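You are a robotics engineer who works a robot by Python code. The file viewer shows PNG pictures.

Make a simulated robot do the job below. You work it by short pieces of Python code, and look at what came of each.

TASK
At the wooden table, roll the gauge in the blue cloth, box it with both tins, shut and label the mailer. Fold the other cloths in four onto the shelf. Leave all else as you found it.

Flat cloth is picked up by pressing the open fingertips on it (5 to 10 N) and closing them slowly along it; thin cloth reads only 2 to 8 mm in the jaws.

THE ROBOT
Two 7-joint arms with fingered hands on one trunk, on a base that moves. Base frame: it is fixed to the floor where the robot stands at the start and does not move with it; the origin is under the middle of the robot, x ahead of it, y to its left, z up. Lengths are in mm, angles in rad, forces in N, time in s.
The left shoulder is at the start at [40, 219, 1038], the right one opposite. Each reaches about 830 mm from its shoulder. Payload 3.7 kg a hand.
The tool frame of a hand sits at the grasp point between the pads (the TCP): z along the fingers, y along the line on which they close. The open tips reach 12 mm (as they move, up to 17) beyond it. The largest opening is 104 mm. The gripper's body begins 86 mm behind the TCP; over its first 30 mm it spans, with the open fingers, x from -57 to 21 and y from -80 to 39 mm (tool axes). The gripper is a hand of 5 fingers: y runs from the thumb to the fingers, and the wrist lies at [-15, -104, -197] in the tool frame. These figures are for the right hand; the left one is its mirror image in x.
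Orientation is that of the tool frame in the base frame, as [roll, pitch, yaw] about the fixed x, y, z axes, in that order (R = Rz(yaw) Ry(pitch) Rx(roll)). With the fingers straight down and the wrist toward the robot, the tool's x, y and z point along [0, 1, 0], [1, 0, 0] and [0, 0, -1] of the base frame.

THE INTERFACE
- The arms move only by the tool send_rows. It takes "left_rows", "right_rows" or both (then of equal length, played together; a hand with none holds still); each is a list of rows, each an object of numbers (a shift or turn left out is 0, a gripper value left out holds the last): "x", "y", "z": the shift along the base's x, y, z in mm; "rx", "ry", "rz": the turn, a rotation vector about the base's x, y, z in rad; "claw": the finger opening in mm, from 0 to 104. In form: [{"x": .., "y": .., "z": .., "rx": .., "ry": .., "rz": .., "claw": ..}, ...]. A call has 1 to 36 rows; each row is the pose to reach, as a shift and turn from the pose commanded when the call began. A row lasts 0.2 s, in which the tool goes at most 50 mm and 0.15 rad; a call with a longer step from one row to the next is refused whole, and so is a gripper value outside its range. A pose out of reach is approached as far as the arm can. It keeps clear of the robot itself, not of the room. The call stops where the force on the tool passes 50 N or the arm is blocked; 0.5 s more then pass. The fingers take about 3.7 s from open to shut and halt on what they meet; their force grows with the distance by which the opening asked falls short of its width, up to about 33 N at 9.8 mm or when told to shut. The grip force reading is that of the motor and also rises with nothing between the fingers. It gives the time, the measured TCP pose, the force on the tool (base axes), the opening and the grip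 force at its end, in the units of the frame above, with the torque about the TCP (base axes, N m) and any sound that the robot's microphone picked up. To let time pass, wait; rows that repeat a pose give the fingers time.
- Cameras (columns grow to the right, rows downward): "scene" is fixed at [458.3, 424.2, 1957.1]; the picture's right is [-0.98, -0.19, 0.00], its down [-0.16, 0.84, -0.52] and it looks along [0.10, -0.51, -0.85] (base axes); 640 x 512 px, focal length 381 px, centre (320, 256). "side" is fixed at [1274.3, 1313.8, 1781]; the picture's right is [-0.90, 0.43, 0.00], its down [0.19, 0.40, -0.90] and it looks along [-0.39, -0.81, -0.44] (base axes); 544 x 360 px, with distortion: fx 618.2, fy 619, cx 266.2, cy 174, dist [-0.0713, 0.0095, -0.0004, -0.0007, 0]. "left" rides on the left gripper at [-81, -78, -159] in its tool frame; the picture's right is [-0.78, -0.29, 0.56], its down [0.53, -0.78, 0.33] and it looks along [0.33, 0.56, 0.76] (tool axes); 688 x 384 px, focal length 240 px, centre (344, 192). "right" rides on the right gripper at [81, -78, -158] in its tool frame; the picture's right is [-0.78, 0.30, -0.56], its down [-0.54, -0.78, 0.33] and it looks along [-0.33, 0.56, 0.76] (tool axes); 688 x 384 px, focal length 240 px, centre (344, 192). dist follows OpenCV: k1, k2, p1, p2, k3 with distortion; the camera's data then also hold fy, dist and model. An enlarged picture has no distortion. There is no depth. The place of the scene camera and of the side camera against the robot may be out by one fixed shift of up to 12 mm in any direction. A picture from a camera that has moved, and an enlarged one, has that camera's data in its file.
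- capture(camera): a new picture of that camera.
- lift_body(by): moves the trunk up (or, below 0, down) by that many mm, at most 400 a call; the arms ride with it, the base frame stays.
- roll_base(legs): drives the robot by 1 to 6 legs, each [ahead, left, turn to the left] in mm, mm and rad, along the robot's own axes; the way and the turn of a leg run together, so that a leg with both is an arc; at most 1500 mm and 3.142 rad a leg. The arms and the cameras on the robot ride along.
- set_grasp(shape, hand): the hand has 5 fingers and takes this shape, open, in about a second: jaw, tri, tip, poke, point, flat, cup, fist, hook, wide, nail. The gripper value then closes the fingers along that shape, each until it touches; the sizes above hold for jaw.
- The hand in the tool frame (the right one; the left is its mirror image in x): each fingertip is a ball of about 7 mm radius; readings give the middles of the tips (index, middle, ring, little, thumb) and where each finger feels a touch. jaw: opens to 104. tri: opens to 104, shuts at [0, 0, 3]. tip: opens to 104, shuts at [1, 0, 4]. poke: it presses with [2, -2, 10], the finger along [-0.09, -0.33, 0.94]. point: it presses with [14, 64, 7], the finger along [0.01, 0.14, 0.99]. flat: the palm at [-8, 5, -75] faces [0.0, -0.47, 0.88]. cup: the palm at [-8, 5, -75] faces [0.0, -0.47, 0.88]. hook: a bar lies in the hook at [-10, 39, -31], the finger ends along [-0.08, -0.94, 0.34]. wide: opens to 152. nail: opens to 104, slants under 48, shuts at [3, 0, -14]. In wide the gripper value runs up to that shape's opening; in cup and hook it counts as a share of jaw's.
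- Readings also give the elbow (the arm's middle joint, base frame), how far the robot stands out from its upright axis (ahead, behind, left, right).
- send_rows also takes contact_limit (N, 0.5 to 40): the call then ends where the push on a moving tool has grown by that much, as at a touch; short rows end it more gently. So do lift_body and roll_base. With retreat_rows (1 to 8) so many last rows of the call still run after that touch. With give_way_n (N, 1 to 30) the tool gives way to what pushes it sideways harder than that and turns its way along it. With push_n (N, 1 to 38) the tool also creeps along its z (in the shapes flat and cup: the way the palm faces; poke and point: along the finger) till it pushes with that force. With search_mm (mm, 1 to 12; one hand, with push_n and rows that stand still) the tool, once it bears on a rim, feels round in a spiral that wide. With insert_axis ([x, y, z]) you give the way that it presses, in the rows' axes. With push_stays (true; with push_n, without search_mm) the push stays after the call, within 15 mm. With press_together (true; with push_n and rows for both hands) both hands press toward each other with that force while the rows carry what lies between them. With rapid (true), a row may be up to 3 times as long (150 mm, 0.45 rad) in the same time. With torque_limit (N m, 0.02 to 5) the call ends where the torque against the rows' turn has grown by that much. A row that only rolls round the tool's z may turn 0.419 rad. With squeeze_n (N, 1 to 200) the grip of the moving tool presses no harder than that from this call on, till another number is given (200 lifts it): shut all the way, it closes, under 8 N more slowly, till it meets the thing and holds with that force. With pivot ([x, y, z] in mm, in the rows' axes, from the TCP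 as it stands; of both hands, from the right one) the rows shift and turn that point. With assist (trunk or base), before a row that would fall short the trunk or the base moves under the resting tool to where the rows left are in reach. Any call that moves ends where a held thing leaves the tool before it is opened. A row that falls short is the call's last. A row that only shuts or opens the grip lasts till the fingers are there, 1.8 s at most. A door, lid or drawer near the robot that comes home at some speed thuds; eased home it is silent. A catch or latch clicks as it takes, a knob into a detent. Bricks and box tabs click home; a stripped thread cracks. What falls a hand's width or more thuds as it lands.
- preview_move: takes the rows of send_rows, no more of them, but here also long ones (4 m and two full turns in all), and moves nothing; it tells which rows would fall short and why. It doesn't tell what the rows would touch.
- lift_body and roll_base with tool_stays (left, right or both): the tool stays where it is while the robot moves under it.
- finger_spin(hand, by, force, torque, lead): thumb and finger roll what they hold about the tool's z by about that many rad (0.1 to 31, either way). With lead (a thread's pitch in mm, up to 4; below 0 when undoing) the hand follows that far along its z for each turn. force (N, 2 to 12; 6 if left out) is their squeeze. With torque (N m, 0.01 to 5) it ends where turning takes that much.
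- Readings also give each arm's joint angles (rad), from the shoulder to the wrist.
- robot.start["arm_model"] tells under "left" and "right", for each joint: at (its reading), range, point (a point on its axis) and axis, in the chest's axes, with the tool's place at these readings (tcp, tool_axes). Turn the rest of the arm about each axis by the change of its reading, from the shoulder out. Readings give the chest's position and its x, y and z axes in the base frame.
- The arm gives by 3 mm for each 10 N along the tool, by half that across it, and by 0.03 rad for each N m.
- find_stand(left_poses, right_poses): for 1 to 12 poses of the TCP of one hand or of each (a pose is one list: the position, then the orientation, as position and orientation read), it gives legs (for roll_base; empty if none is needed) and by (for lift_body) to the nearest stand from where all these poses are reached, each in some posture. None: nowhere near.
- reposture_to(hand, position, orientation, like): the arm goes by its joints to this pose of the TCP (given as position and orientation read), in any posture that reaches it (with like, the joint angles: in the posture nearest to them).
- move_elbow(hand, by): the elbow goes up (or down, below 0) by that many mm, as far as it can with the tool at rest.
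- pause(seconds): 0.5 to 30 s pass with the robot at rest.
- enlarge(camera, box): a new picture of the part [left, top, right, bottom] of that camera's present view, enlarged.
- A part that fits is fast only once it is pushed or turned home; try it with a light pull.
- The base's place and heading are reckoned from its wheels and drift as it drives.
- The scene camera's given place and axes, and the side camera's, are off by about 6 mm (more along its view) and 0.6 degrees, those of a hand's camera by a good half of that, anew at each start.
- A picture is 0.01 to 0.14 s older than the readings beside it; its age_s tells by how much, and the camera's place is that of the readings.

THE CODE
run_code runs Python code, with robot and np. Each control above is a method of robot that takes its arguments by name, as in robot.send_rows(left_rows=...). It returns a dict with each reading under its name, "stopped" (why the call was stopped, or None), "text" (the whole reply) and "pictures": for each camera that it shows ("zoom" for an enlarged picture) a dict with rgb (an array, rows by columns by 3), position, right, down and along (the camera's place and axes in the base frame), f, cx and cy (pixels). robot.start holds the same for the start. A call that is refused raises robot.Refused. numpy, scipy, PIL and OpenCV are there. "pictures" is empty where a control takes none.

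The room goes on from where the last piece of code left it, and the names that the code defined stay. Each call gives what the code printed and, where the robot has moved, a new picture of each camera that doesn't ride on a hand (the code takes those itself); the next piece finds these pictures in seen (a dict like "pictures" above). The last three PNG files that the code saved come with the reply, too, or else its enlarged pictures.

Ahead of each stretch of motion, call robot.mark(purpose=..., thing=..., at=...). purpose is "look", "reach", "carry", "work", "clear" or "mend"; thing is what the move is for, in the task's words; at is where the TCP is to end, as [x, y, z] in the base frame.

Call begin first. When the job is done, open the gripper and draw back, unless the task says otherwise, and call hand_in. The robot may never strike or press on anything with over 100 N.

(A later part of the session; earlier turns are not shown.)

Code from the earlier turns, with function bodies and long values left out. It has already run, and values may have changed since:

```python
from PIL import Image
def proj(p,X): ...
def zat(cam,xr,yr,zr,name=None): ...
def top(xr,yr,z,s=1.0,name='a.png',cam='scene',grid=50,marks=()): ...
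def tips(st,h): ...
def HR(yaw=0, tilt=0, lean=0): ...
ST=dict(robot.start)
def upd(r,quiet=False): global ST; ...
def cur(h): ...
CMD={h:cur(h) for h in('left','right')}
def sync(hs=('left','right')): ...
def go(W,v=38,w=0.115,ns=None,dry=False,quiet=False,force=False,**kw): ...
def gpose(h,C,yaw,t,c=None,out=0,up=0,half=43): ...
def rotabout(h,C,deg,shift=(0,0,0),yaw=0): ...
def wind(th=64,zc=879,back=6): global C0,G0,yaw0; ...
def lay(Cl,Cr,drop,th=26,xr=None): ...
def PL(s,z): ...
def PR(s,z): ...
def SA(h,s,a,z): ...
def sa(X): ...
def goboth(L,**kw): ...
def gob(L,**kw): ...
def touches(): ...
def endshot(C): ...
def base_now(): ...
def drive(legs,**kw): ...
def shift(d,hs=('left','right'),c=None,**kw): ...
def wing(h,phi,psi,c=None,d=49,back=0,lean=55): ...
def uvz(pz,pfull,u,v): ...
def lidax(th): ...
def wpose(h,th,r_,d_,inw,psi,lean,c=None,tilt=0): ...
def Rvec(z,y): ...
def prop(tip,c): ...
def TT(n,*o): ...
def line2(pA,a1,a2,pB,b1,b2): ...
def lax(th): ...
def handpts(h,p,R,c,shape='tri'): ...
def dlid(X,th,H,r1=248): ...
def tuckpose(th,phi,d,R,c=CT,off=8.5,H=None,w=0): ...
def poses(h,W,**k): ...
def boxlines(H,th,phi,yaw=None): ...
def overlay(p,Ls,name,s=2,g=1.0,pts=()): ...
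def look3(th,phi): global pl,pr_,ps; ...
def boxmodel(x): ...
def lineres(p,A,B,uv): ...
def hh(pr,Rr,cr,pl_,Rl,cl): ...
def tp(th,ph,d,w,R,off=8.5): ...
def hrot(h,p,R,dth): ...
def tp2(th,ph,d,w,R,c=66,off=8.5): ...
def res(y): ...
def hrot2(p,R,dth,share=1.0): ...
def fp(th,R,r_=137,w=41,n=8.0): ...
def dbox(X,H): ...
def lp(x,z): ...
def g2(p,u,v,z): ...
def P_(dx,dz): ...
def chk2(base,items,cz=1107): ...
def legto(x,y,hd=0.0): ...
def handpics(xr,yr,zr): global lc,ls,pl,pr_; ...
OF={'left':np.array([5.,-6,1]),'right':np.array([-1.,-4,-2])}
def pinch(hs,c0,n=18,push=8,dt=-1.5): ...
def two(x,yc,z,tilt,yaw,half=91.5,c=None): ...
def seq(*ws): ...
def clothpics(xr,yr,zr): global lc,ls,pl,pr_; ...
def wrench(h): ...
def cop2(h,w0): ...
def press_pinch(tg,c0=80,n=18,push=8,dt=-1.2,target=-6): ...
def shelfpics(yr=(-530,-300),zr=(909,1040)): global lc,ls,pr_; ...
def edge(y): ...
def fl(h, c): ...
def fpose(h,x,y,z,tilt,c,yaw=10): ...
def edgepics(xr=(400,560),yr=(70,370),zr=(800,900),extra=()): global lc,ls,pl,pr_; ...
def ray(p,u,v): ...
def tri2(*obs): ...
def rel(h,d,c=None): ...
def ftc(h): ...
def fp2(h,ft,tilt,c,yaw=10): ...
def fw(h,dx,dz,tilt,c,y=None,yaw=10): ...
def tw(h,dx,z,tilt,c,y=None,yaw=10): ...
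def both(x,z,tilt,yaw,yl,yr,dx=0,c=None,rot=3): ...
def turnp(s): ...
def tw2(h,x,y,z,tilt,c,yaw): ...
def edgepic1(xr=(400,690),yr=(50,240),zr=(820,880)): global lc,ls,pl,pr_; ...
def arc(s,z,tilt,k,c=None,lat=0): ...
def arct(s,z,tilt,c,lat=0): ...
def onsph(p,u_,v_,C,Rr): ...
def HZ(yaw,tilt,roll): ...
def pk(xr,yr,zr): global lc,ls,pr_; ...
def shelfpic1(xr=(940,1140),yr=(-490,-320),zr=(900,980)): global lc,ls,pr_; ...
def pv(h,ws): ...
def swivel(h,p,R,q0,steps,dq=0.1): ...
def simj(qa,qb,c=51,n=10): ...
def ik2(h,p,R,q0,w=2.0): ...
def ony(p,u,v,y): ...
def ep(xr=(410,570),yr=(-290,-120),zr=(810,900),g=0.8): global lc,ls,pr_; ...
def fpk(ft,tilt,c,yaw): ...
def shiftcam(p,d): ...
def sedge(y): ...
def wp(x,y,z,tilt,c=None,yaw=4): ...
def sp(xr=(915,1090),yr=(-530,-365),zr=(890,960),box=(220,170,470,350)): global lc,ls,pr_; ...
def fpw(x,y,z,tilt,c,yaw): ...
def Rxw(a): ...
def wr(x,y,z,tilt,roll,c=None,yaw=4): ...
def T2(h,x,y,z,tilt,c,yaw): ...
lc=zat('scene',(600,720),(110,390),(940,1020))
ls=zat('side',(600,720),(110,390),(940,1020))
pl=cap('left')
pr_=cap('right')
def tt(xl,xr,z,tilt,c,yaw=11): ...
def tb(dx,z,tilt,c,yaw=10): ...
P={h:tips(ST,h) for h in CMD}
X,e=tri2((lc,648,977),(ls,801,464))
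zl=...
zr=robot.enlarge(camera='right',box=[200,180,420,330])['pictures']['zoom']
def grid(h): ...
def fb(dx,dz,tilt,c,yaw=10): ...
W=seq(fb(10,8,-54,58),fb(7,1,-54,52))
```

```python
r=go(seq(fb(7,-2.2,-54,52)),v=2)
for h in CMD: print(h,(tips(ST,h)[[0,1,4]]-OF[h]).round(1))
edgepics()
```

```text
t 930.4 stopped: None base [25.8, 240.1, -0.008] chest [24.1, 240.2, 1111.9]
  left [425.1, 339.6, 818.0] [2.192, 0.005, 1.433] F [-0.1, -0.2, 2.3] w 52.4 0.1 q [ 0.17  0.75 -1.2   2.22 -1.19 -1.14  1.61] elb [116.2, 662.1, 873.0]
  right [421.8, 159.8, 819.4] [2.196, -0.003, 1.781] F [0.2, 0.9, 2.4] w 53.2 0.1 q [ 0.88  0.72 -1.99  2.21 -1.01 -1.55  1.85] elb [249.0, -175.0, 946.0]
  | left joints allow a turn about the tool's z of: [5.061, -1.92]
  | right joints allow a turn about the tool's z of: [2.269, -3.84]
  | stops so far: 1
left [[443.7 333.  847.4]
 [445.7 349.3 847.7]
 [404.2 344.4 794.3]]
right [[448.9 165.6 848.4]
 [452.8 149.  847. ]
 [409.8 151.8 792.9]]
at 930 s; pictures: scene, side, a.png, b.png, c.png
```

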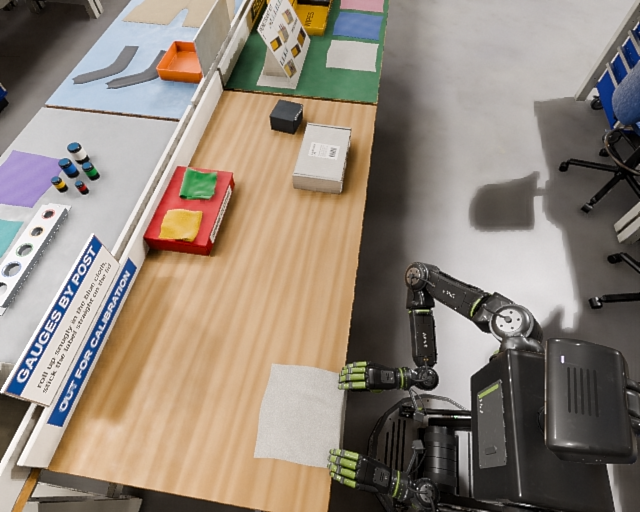

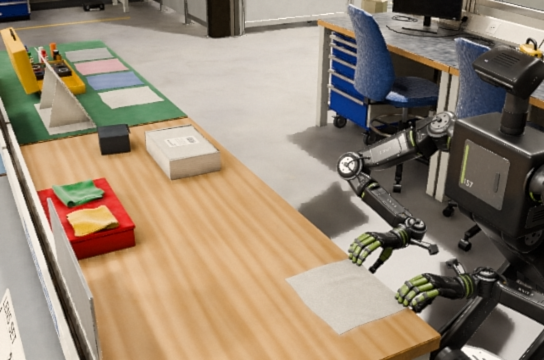

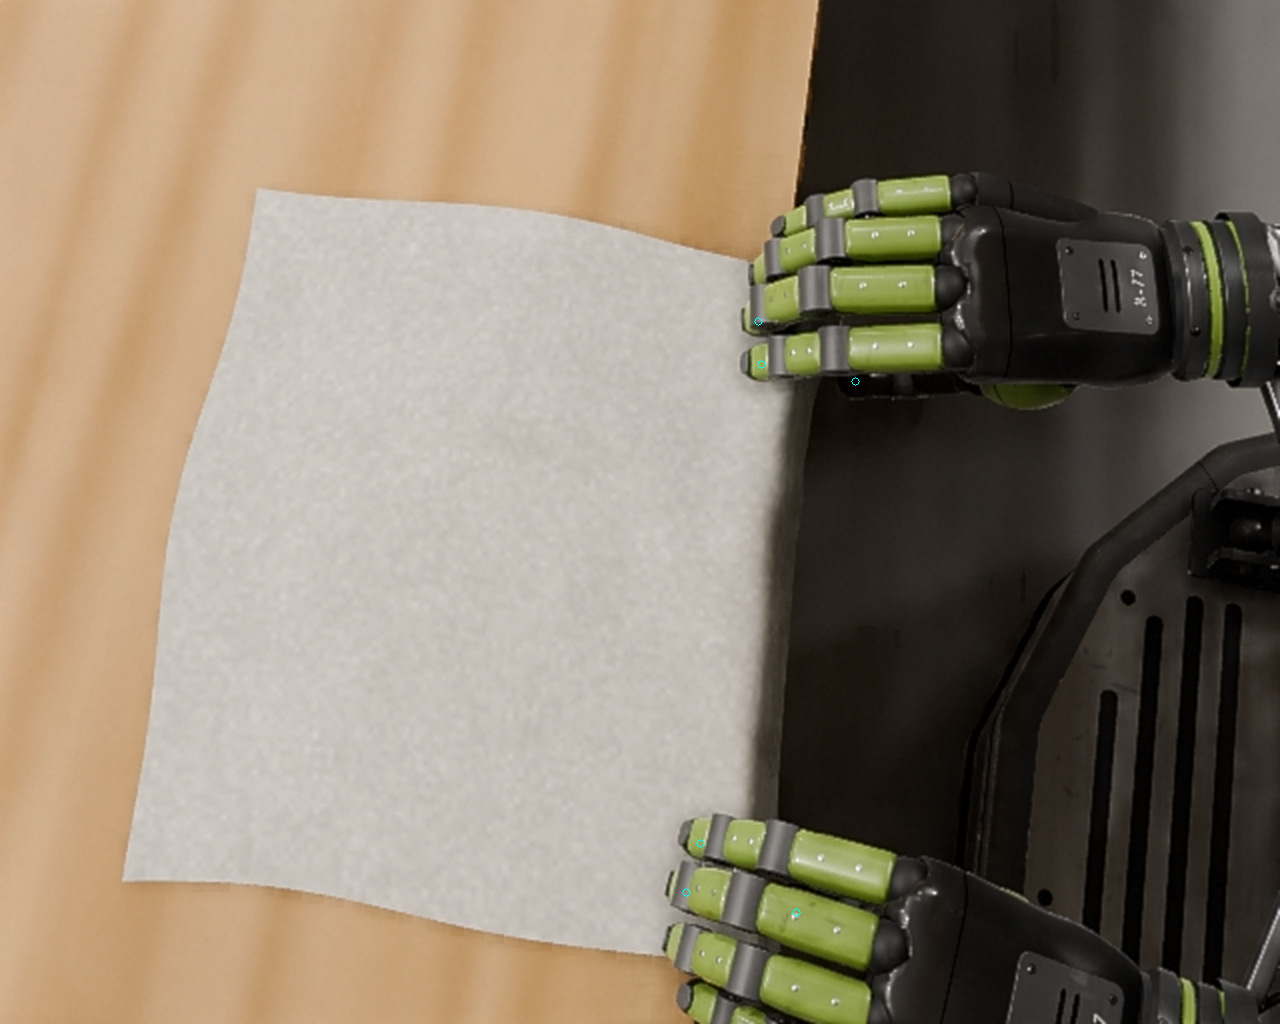

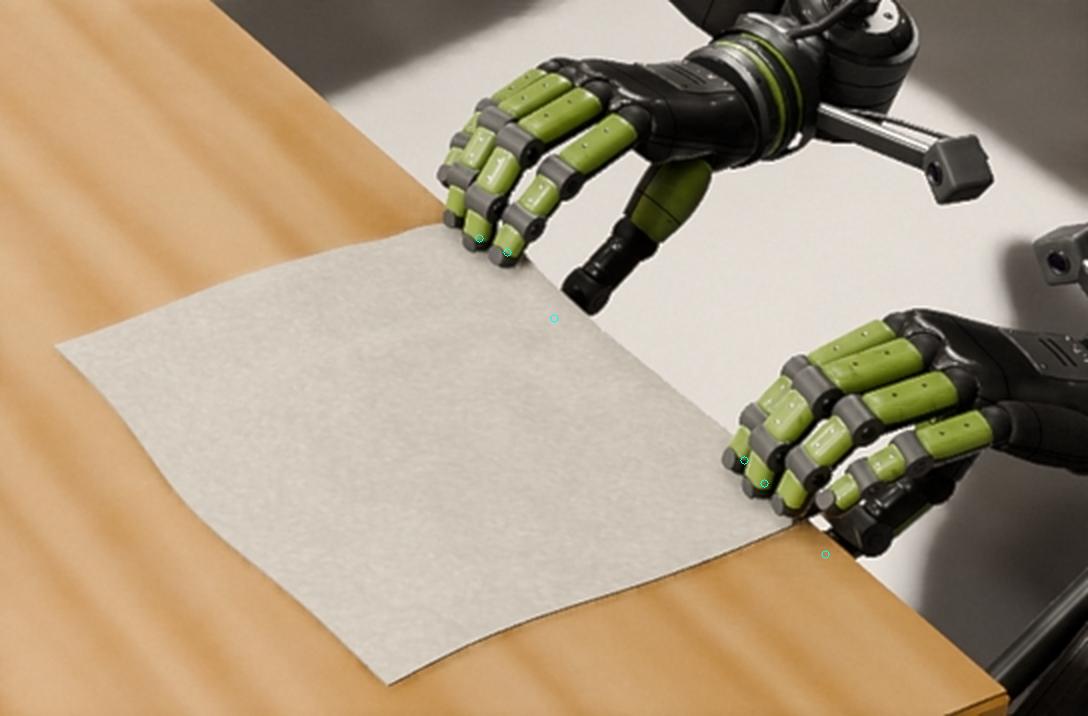

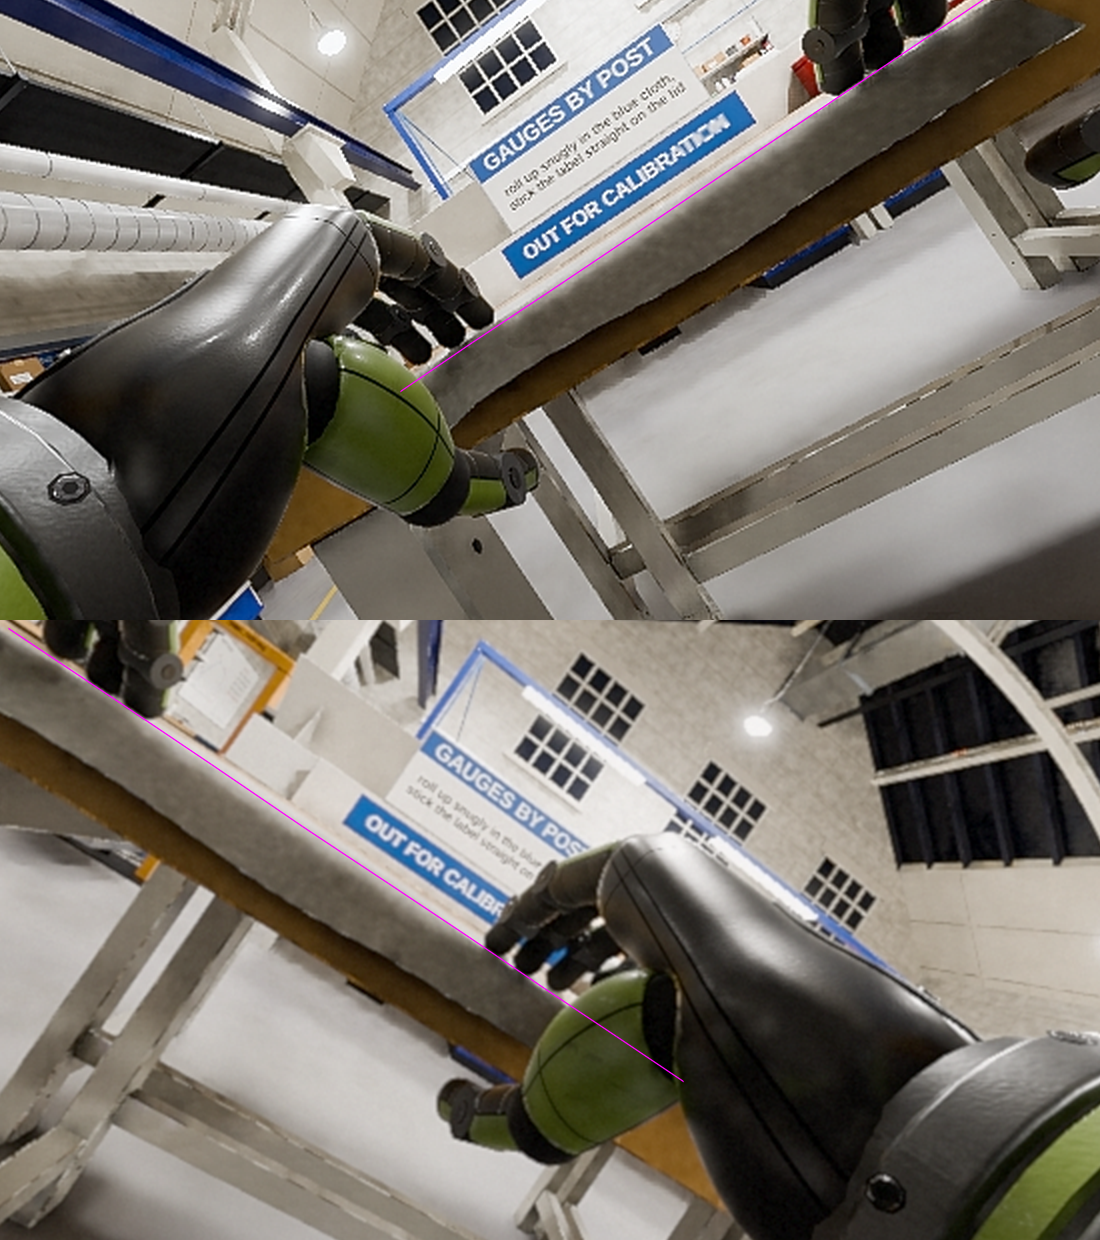

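```python
robot.mark(purpose="reach",thing="white cloth",at=[435,160,830])
r=go(seq(fb(13,-2.2,-54,52)),v=3,quiet=True)
r=go(seq(fb(13,-0.3,-54.5,46),fb(13,0.3,-55,29)),v=5,ns=[1,4])
for h in CMD: print(h,(tips(ST,h)[[0,1,4]]-OF[h]).round(1))
edgepics()
zl=robot.enlarge(camera='left',box=[280,160,500,310])['pictures']['zoom']
zr=robot.enlarge(camera='right',box=[200,160,420,310])['pictures']['zoom']
overlay(zl,grid('left'),'a.png',g=0.55);overlay(zr,grid('right'),'b.png',g=0.55)
overlay(lc,[],'c.png')
```

```text
t 933.0 stopped: None base [25.6, 240.1, -0.008] chest [22.8, 240.1, 1111.9]
  left [435.2, 338.1, 831.8] [2.174, 0.005, 1.43] F [-3.5, -0.7, 3.6] w 21.6 4.9 q [ 0.21  0.75 -1.2   2.23 -1.16 -1.14  1.59] elb [125.9, 662.1, 875.0]
  right [433.3, 161.4, 832.0] [2.185, -0.003, 1.781] F [-1.6, 0.9, 2.3] w 25.2 5.0 q [ 0.91  0.72 -1.96  2.22 -0.98 -1.53  1.84] elb [253.0, -175.9, 952.1]
  | left_touch: [-, -, -, -, [3.6, -3.0, 7.1]]
  | right_touch: [-, -, -, -, [-4.1, -6.5, 7.6]]
  | left joints allow a turn about the tool's z of: [5.061, -1.92]
  | right joints allow a turn about the tool's z of: [2.269, -4.014]
  | stops so far: 1
left [[441.3 333.1 846.9]
 [445.6 350.9 849.6]
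 [428.1 338.9 834.5]]
right [[450.  165.9 847.3]
 [455.  148.5 849.1]
 [435.4 157.  830.8]]
at 934 s; pictures: scene, side, a.png, b.png, c.png
```

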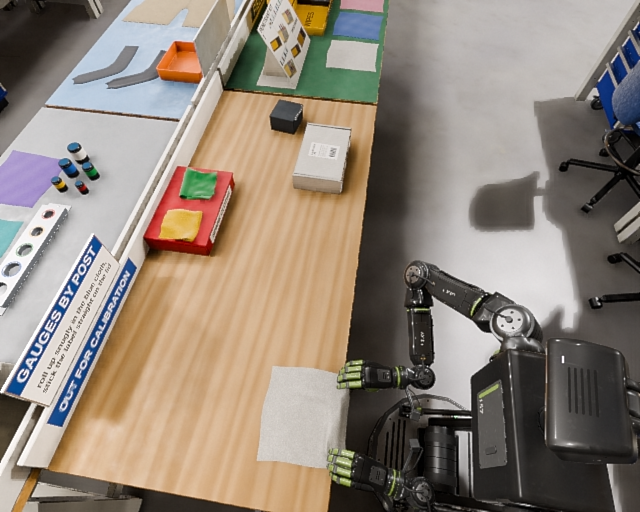

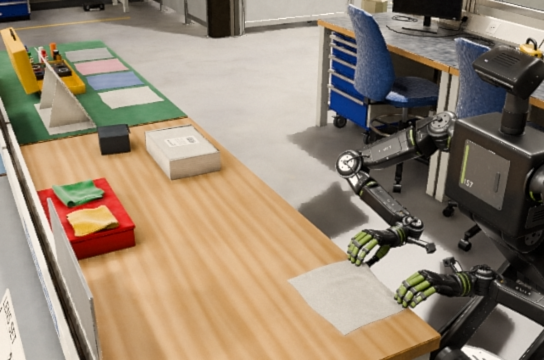

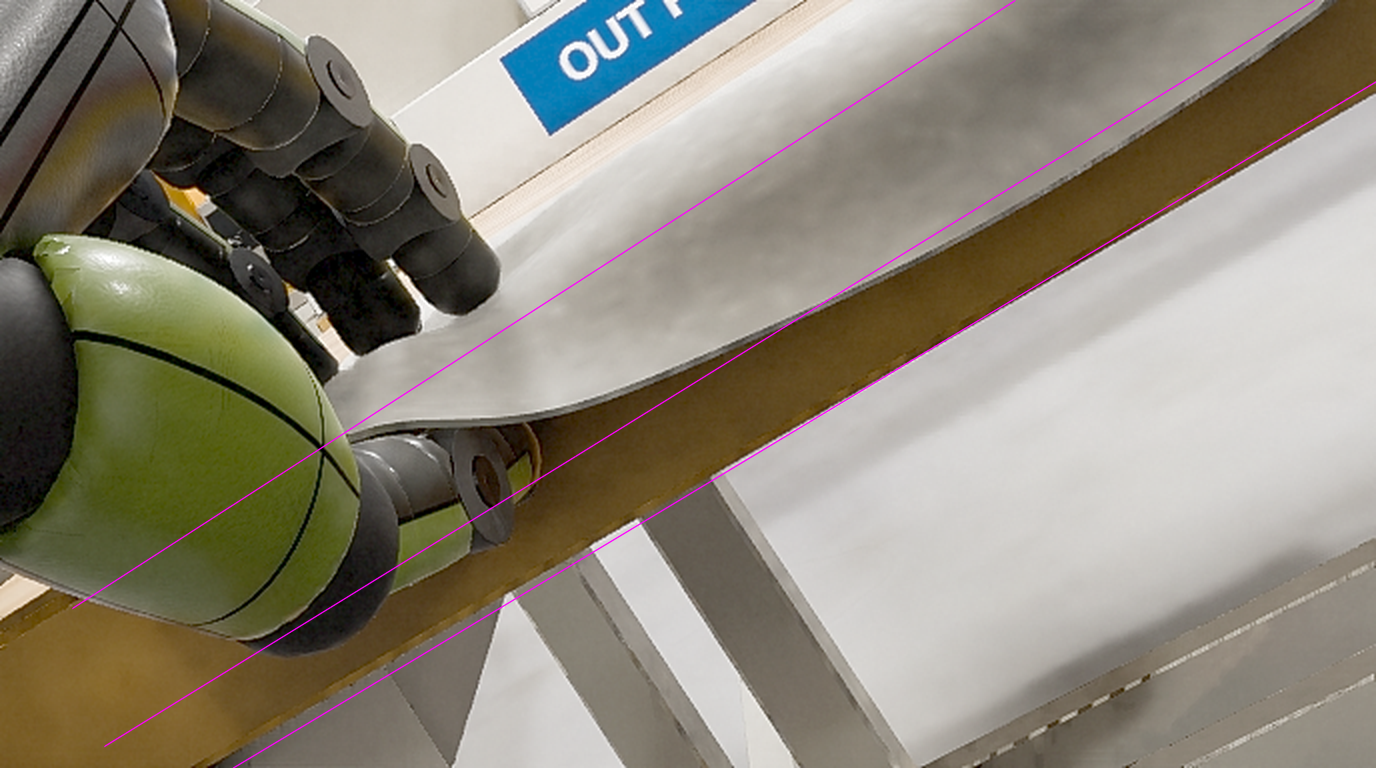

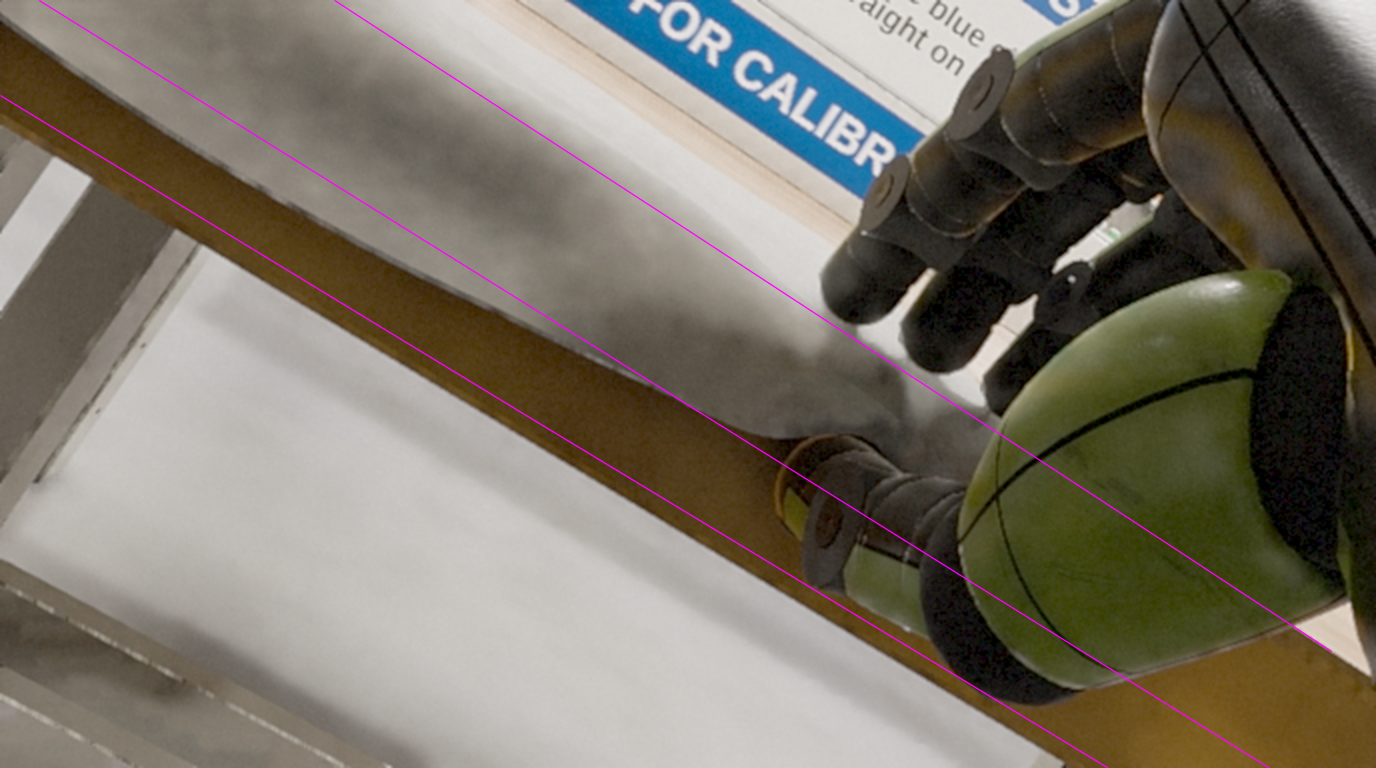

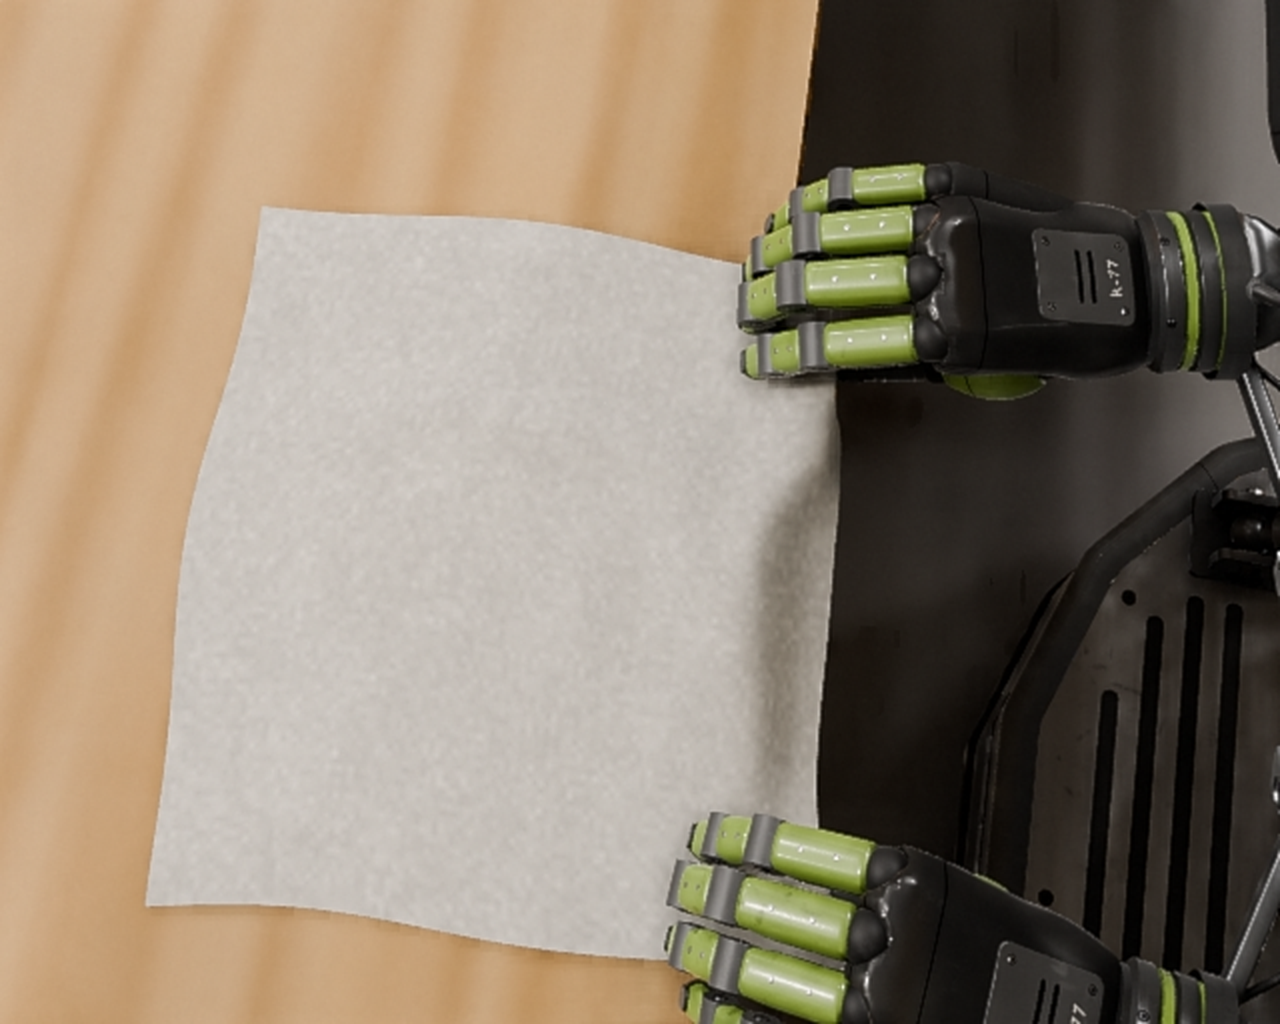

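```python
print(CMD['left'][0],CMD['right'][0])
robot.mark(purpose="reach",thing="white cloth",at=[432,161,854])
W={h:[rel(h,(-2.5,0,6),20),rel(h,(-3.5,0,14),8),rel(h,(-2,0,22),0),rel(h,(-2,0,23),0)] for h in('left','right')}
r=go(W,v=4,ns=[2,2,2,2],squeeze_n=15)
for h in CMD: print(h,(tips(ST,h)[[0,1,4]]-OF[h]).round(1))
edgepics()
zl=robot.enlarge(camera='left',box=[280,160,500,310])['pictures']['zoom']
zr=robot.enlarge(camera='right',box=[200,160,420,310])['pictures']['zoom']
overlay(zl,[],'a.png',g=0.55);overlay(zr,[],'b.png',g=0.55)
overlay(lc,[],'c.png')
```

```text
[438.31 338.36 828.53] [435.41 161.76 830.03]
t 936.3 stopped: None base [25.8, 240.1, -0.008] chest [24.7, 240.3, 1111.6]
  left [436.7, 339.0, 851.1] [2.178, 0.004, 1.432] F [0.1, -0.2, -0.7] w 0.0 14.7 q [ 0.22  0.76 -1.18  2.29 -1.1  -1.15  1.52] elb [129.0, 663.8, 878.0]
  right [433.5, 161.6, 852.8] [2.185, -0.002, 1.781] F [-0.1, 0.5, 0.2] w 5.6 15.2 q [ 0.94  0.73 -1.95  2.29 -0.94 -1.54  1.79] elb [256.9, -178.9, 960.2]
  | left_touch: [-, -, -, -, [1.1, -9.3, 10.9]]
  | left joints allow a turn about the tool's z of: [4.014, -1.92]
  | right joints allow a turn about the tool's z of: [2.094, -3.665]
  | stops so far: 1
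left [[436.8 334.3 856.4]
 [438.3 351.7 854.8]
 [430.7 341.8 845.3]]
right [[446.1 165.6 861.1]
 [447.3 147.  861.2]
 [438.2 158.1 854.8]]
at 937 s; pictures: scene, side, a.png, b.png, c.png
```

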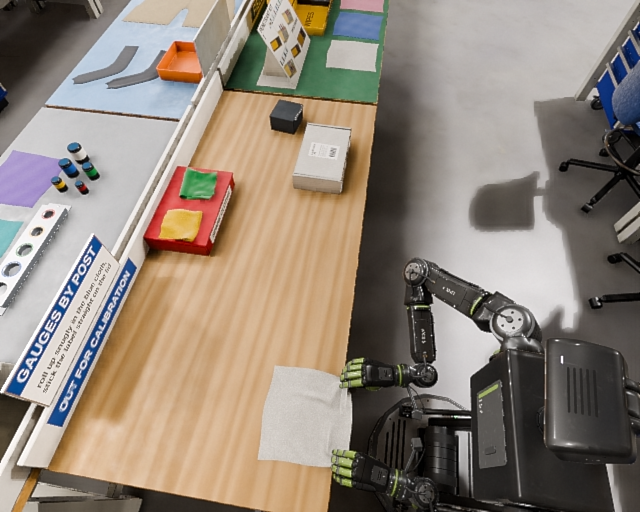

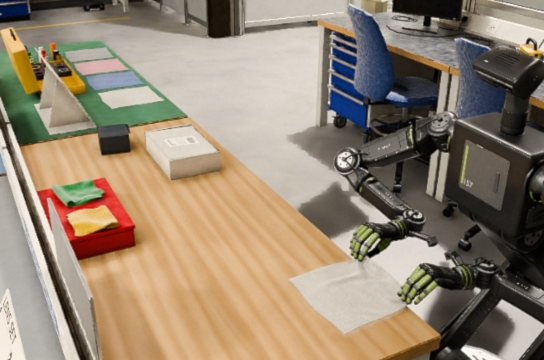

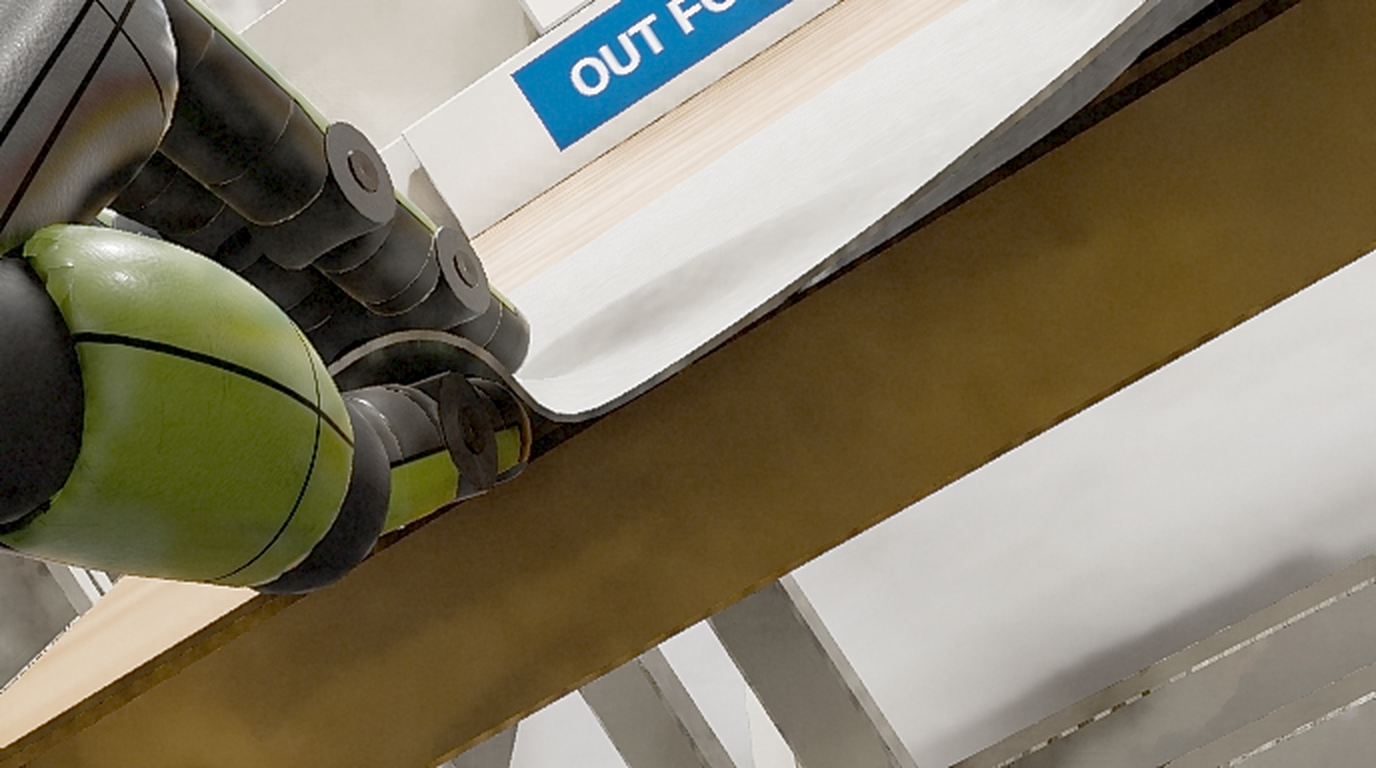

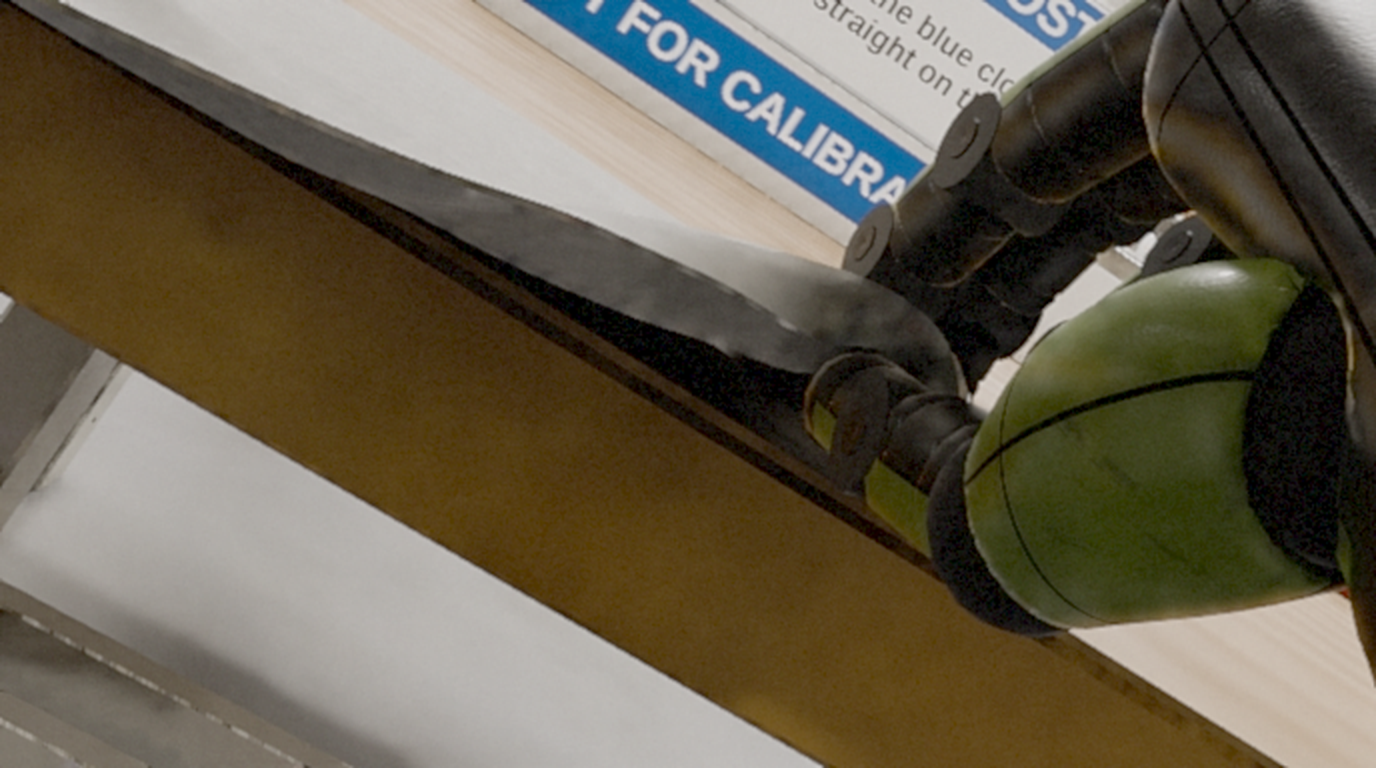

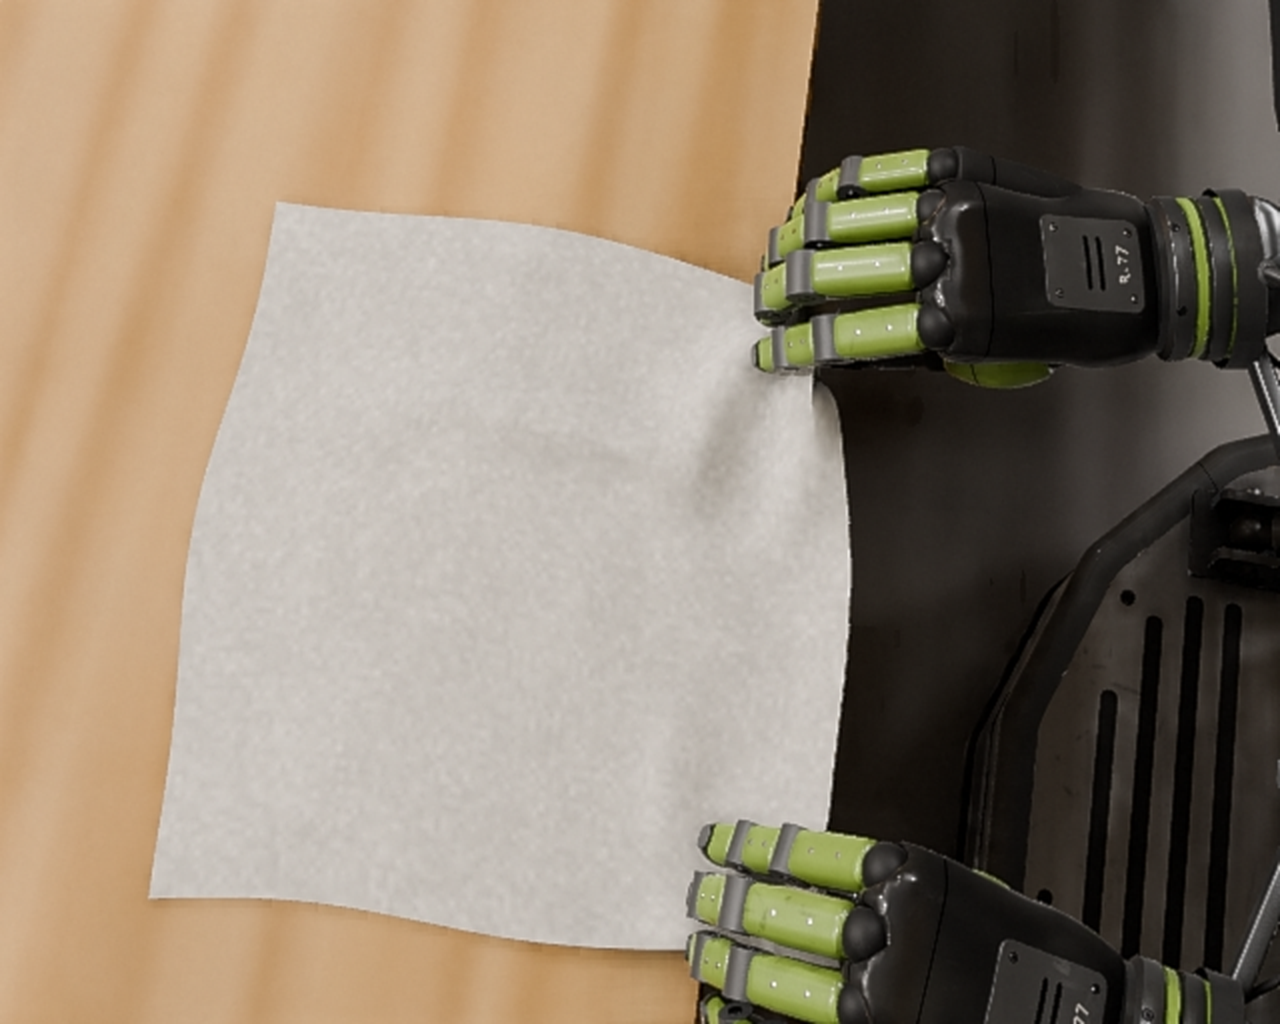

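```python
Pr=tips(ST,'right')[4];c=proj(pl,Pr);print(c)
z1=robot.enlarge(camera='left',box=[int(c[0]-90),max(0,int(c[1]-60)),min(688,int(c[0]+50)),int(c[1]+45)])['pictures']['zoom'];overlay(z1,[],'a.png',g=0.6)
z2=zat('side',(400,480),(110,200),(830,880));overlay(z2,[],'b.png',g=0.8)
top((380,720),(80,420),841,2.6,'c.png')
```

```text
[560.24  93.72]
at 937 s; pictures: a.png, b.png, c.png
```

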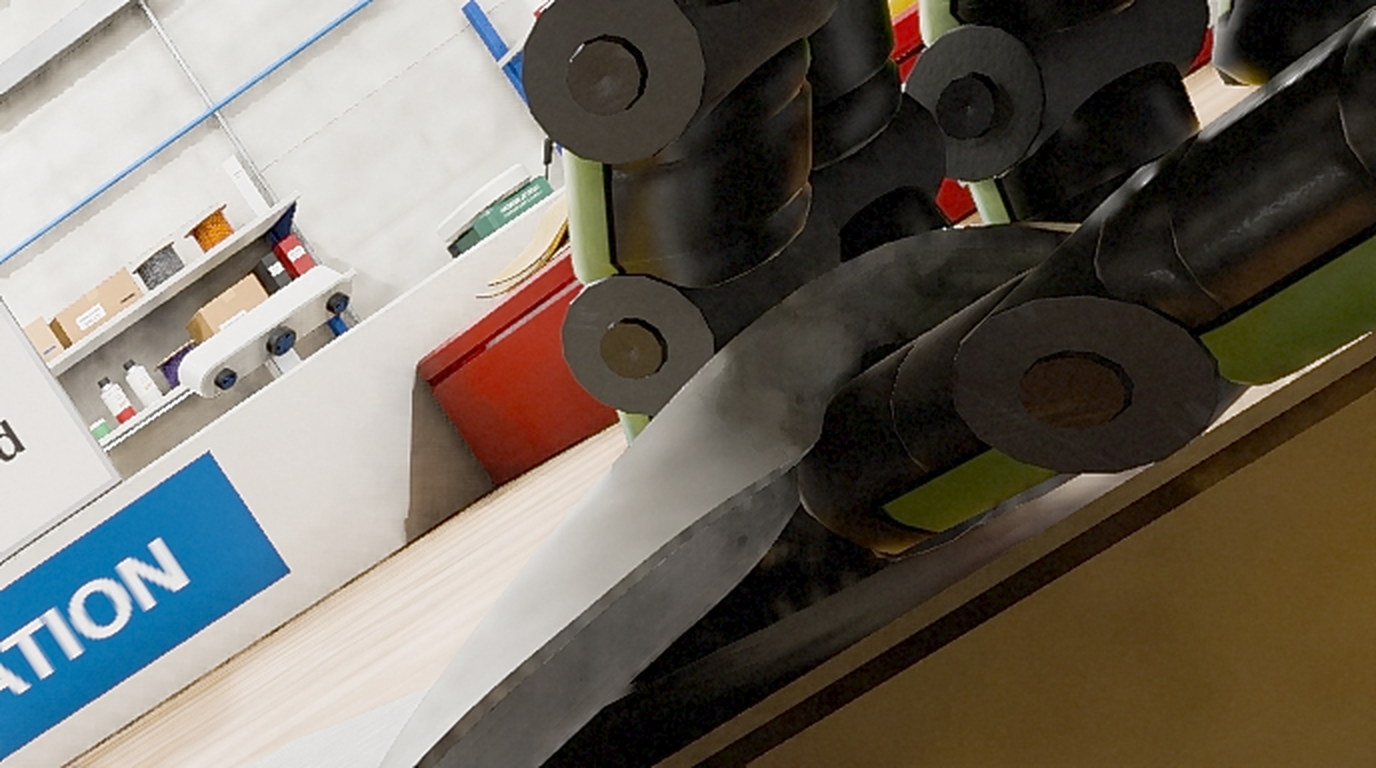

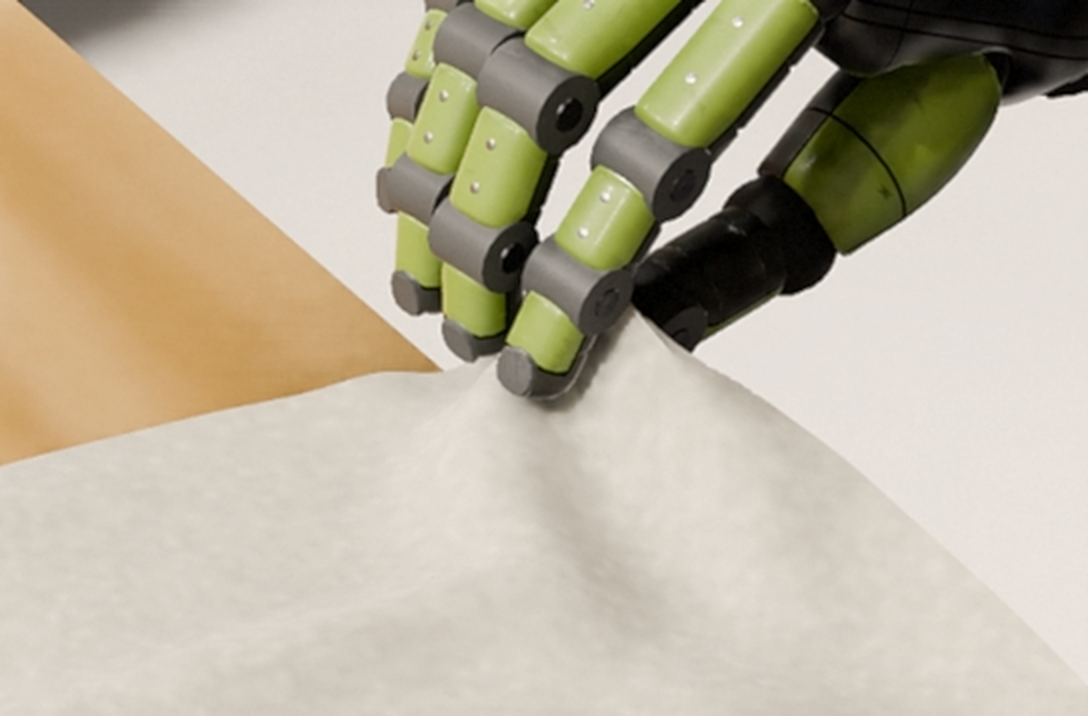

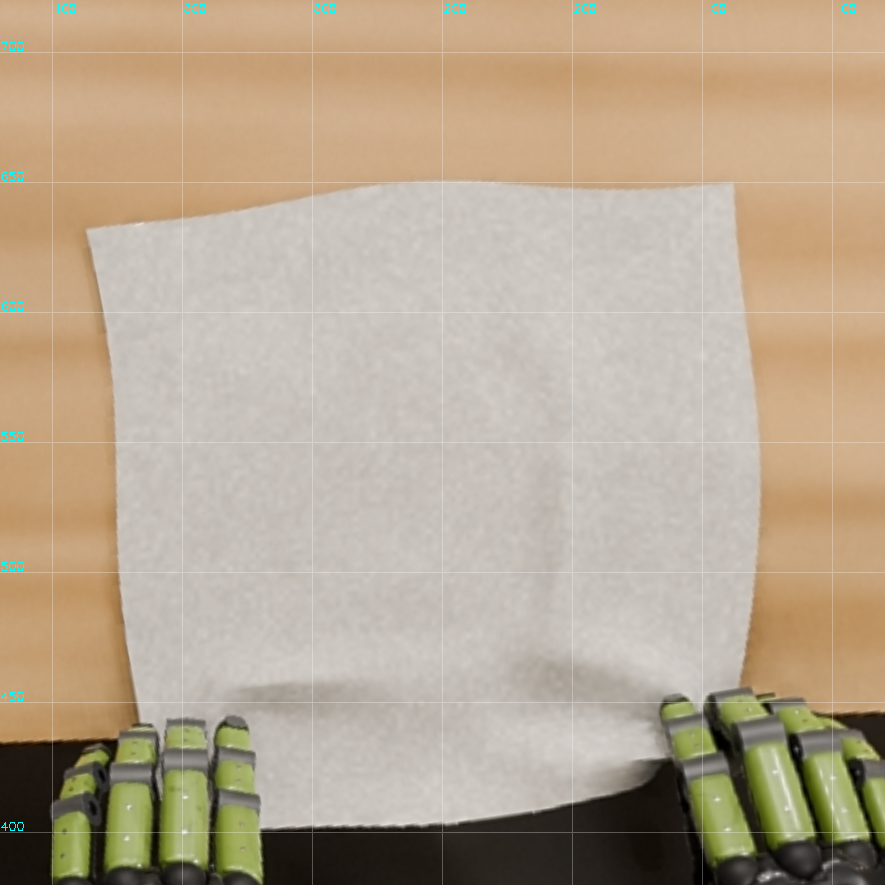

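```python
OL0=OF['left'].copy();OR0=OF['right'].copy()
OVL=np.array([3.5,-1.0,-1.5]);OVR=np.array([-2.0,2.0,-1.0])
def fo(xl,yl,xr,yr,z,tilt,yaw,k,c=None,rot=4):
    return {'left':(np.array([xl,yl,z])+OL0*(1-k)+OVL*k,HR(-yaw+rot,tilt),c),'right':(np.array([xr,yr,z])+OR0*(1-k)+OVR*k,HR(yaw+rot,tilt),c)}
W=seq(fo(447,342.5,458,157.5,896,-41,11,0.2,rot=2.5),fo(492,346,507,160,921,-23,13,0.5,rot=3),fo(544,350,561,163,909,-5,15,0.8),fo(571,352,588,165,886,5,16,1.0))
go(W,v=20,dry=True)
robot.mark(purpose="work",thing="white cloth",at=[float(v) for v in W['right'][-1][0]])
r=go(W,v=20)
for h in CMD: print(h,(tips(ST,h)[[0,1,4]]).round(1))
OF['left']=OVL.copy();OF['right']=OVR.copy()
handpics((490,660),(110,400),(835,900))
overlay(pl,[],'c.png',g=0.7);A=np.array(Image.open('c.png'));overlay(pr_,[],'c.png',g=0.7);B=np.array(Image.open('c.png'));Image.fromarray(np.vstack([A[100:700],B[100:700]])).save('c.png')
```

```text
rows 11 every row is in reach
t 940.0 stopped: None base [25.8, 240.1, -0.008] chest [26.7, 240.2, 1111.5]
  left [574.7, 350.1, 884.5] [-3.063, 0.003, 1.361] F [0.1, -1.4, -0.3] w 0.0 7.2 q [ 1.01  0.48 -0.85  1.71  0.73 -1.58  0.65] elb [319.1, 591.0, 971.1]
  right [586.1, 167.0, 885.4] [-3.051, -0.003, 1.921] F [-0.5, 2.5, 0.2] w 4.2 15.4 q [ 1.57  0.52 -1.63  1.58  1.18 -1.1   0.81] elb [346.0, -122.0, 1110.1]
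  | left joints allow a turn about the tool's z of: [2.094, -2.269]
  | right joints allow a turn about the tool's z of: [2.094, -1.745]
  | stops so far: 1
left [[576.9 344.7 880.2]
 [578.2 360.6 881. ]
 [567.1 351.5 880.8]]
right [[591.9 176.5 880.9]
 [596.  158.7 882.8]
 [583.4 167.5 885.3]]
at 940 s; pictures: scene, side, a.png, b.png, c.png
```

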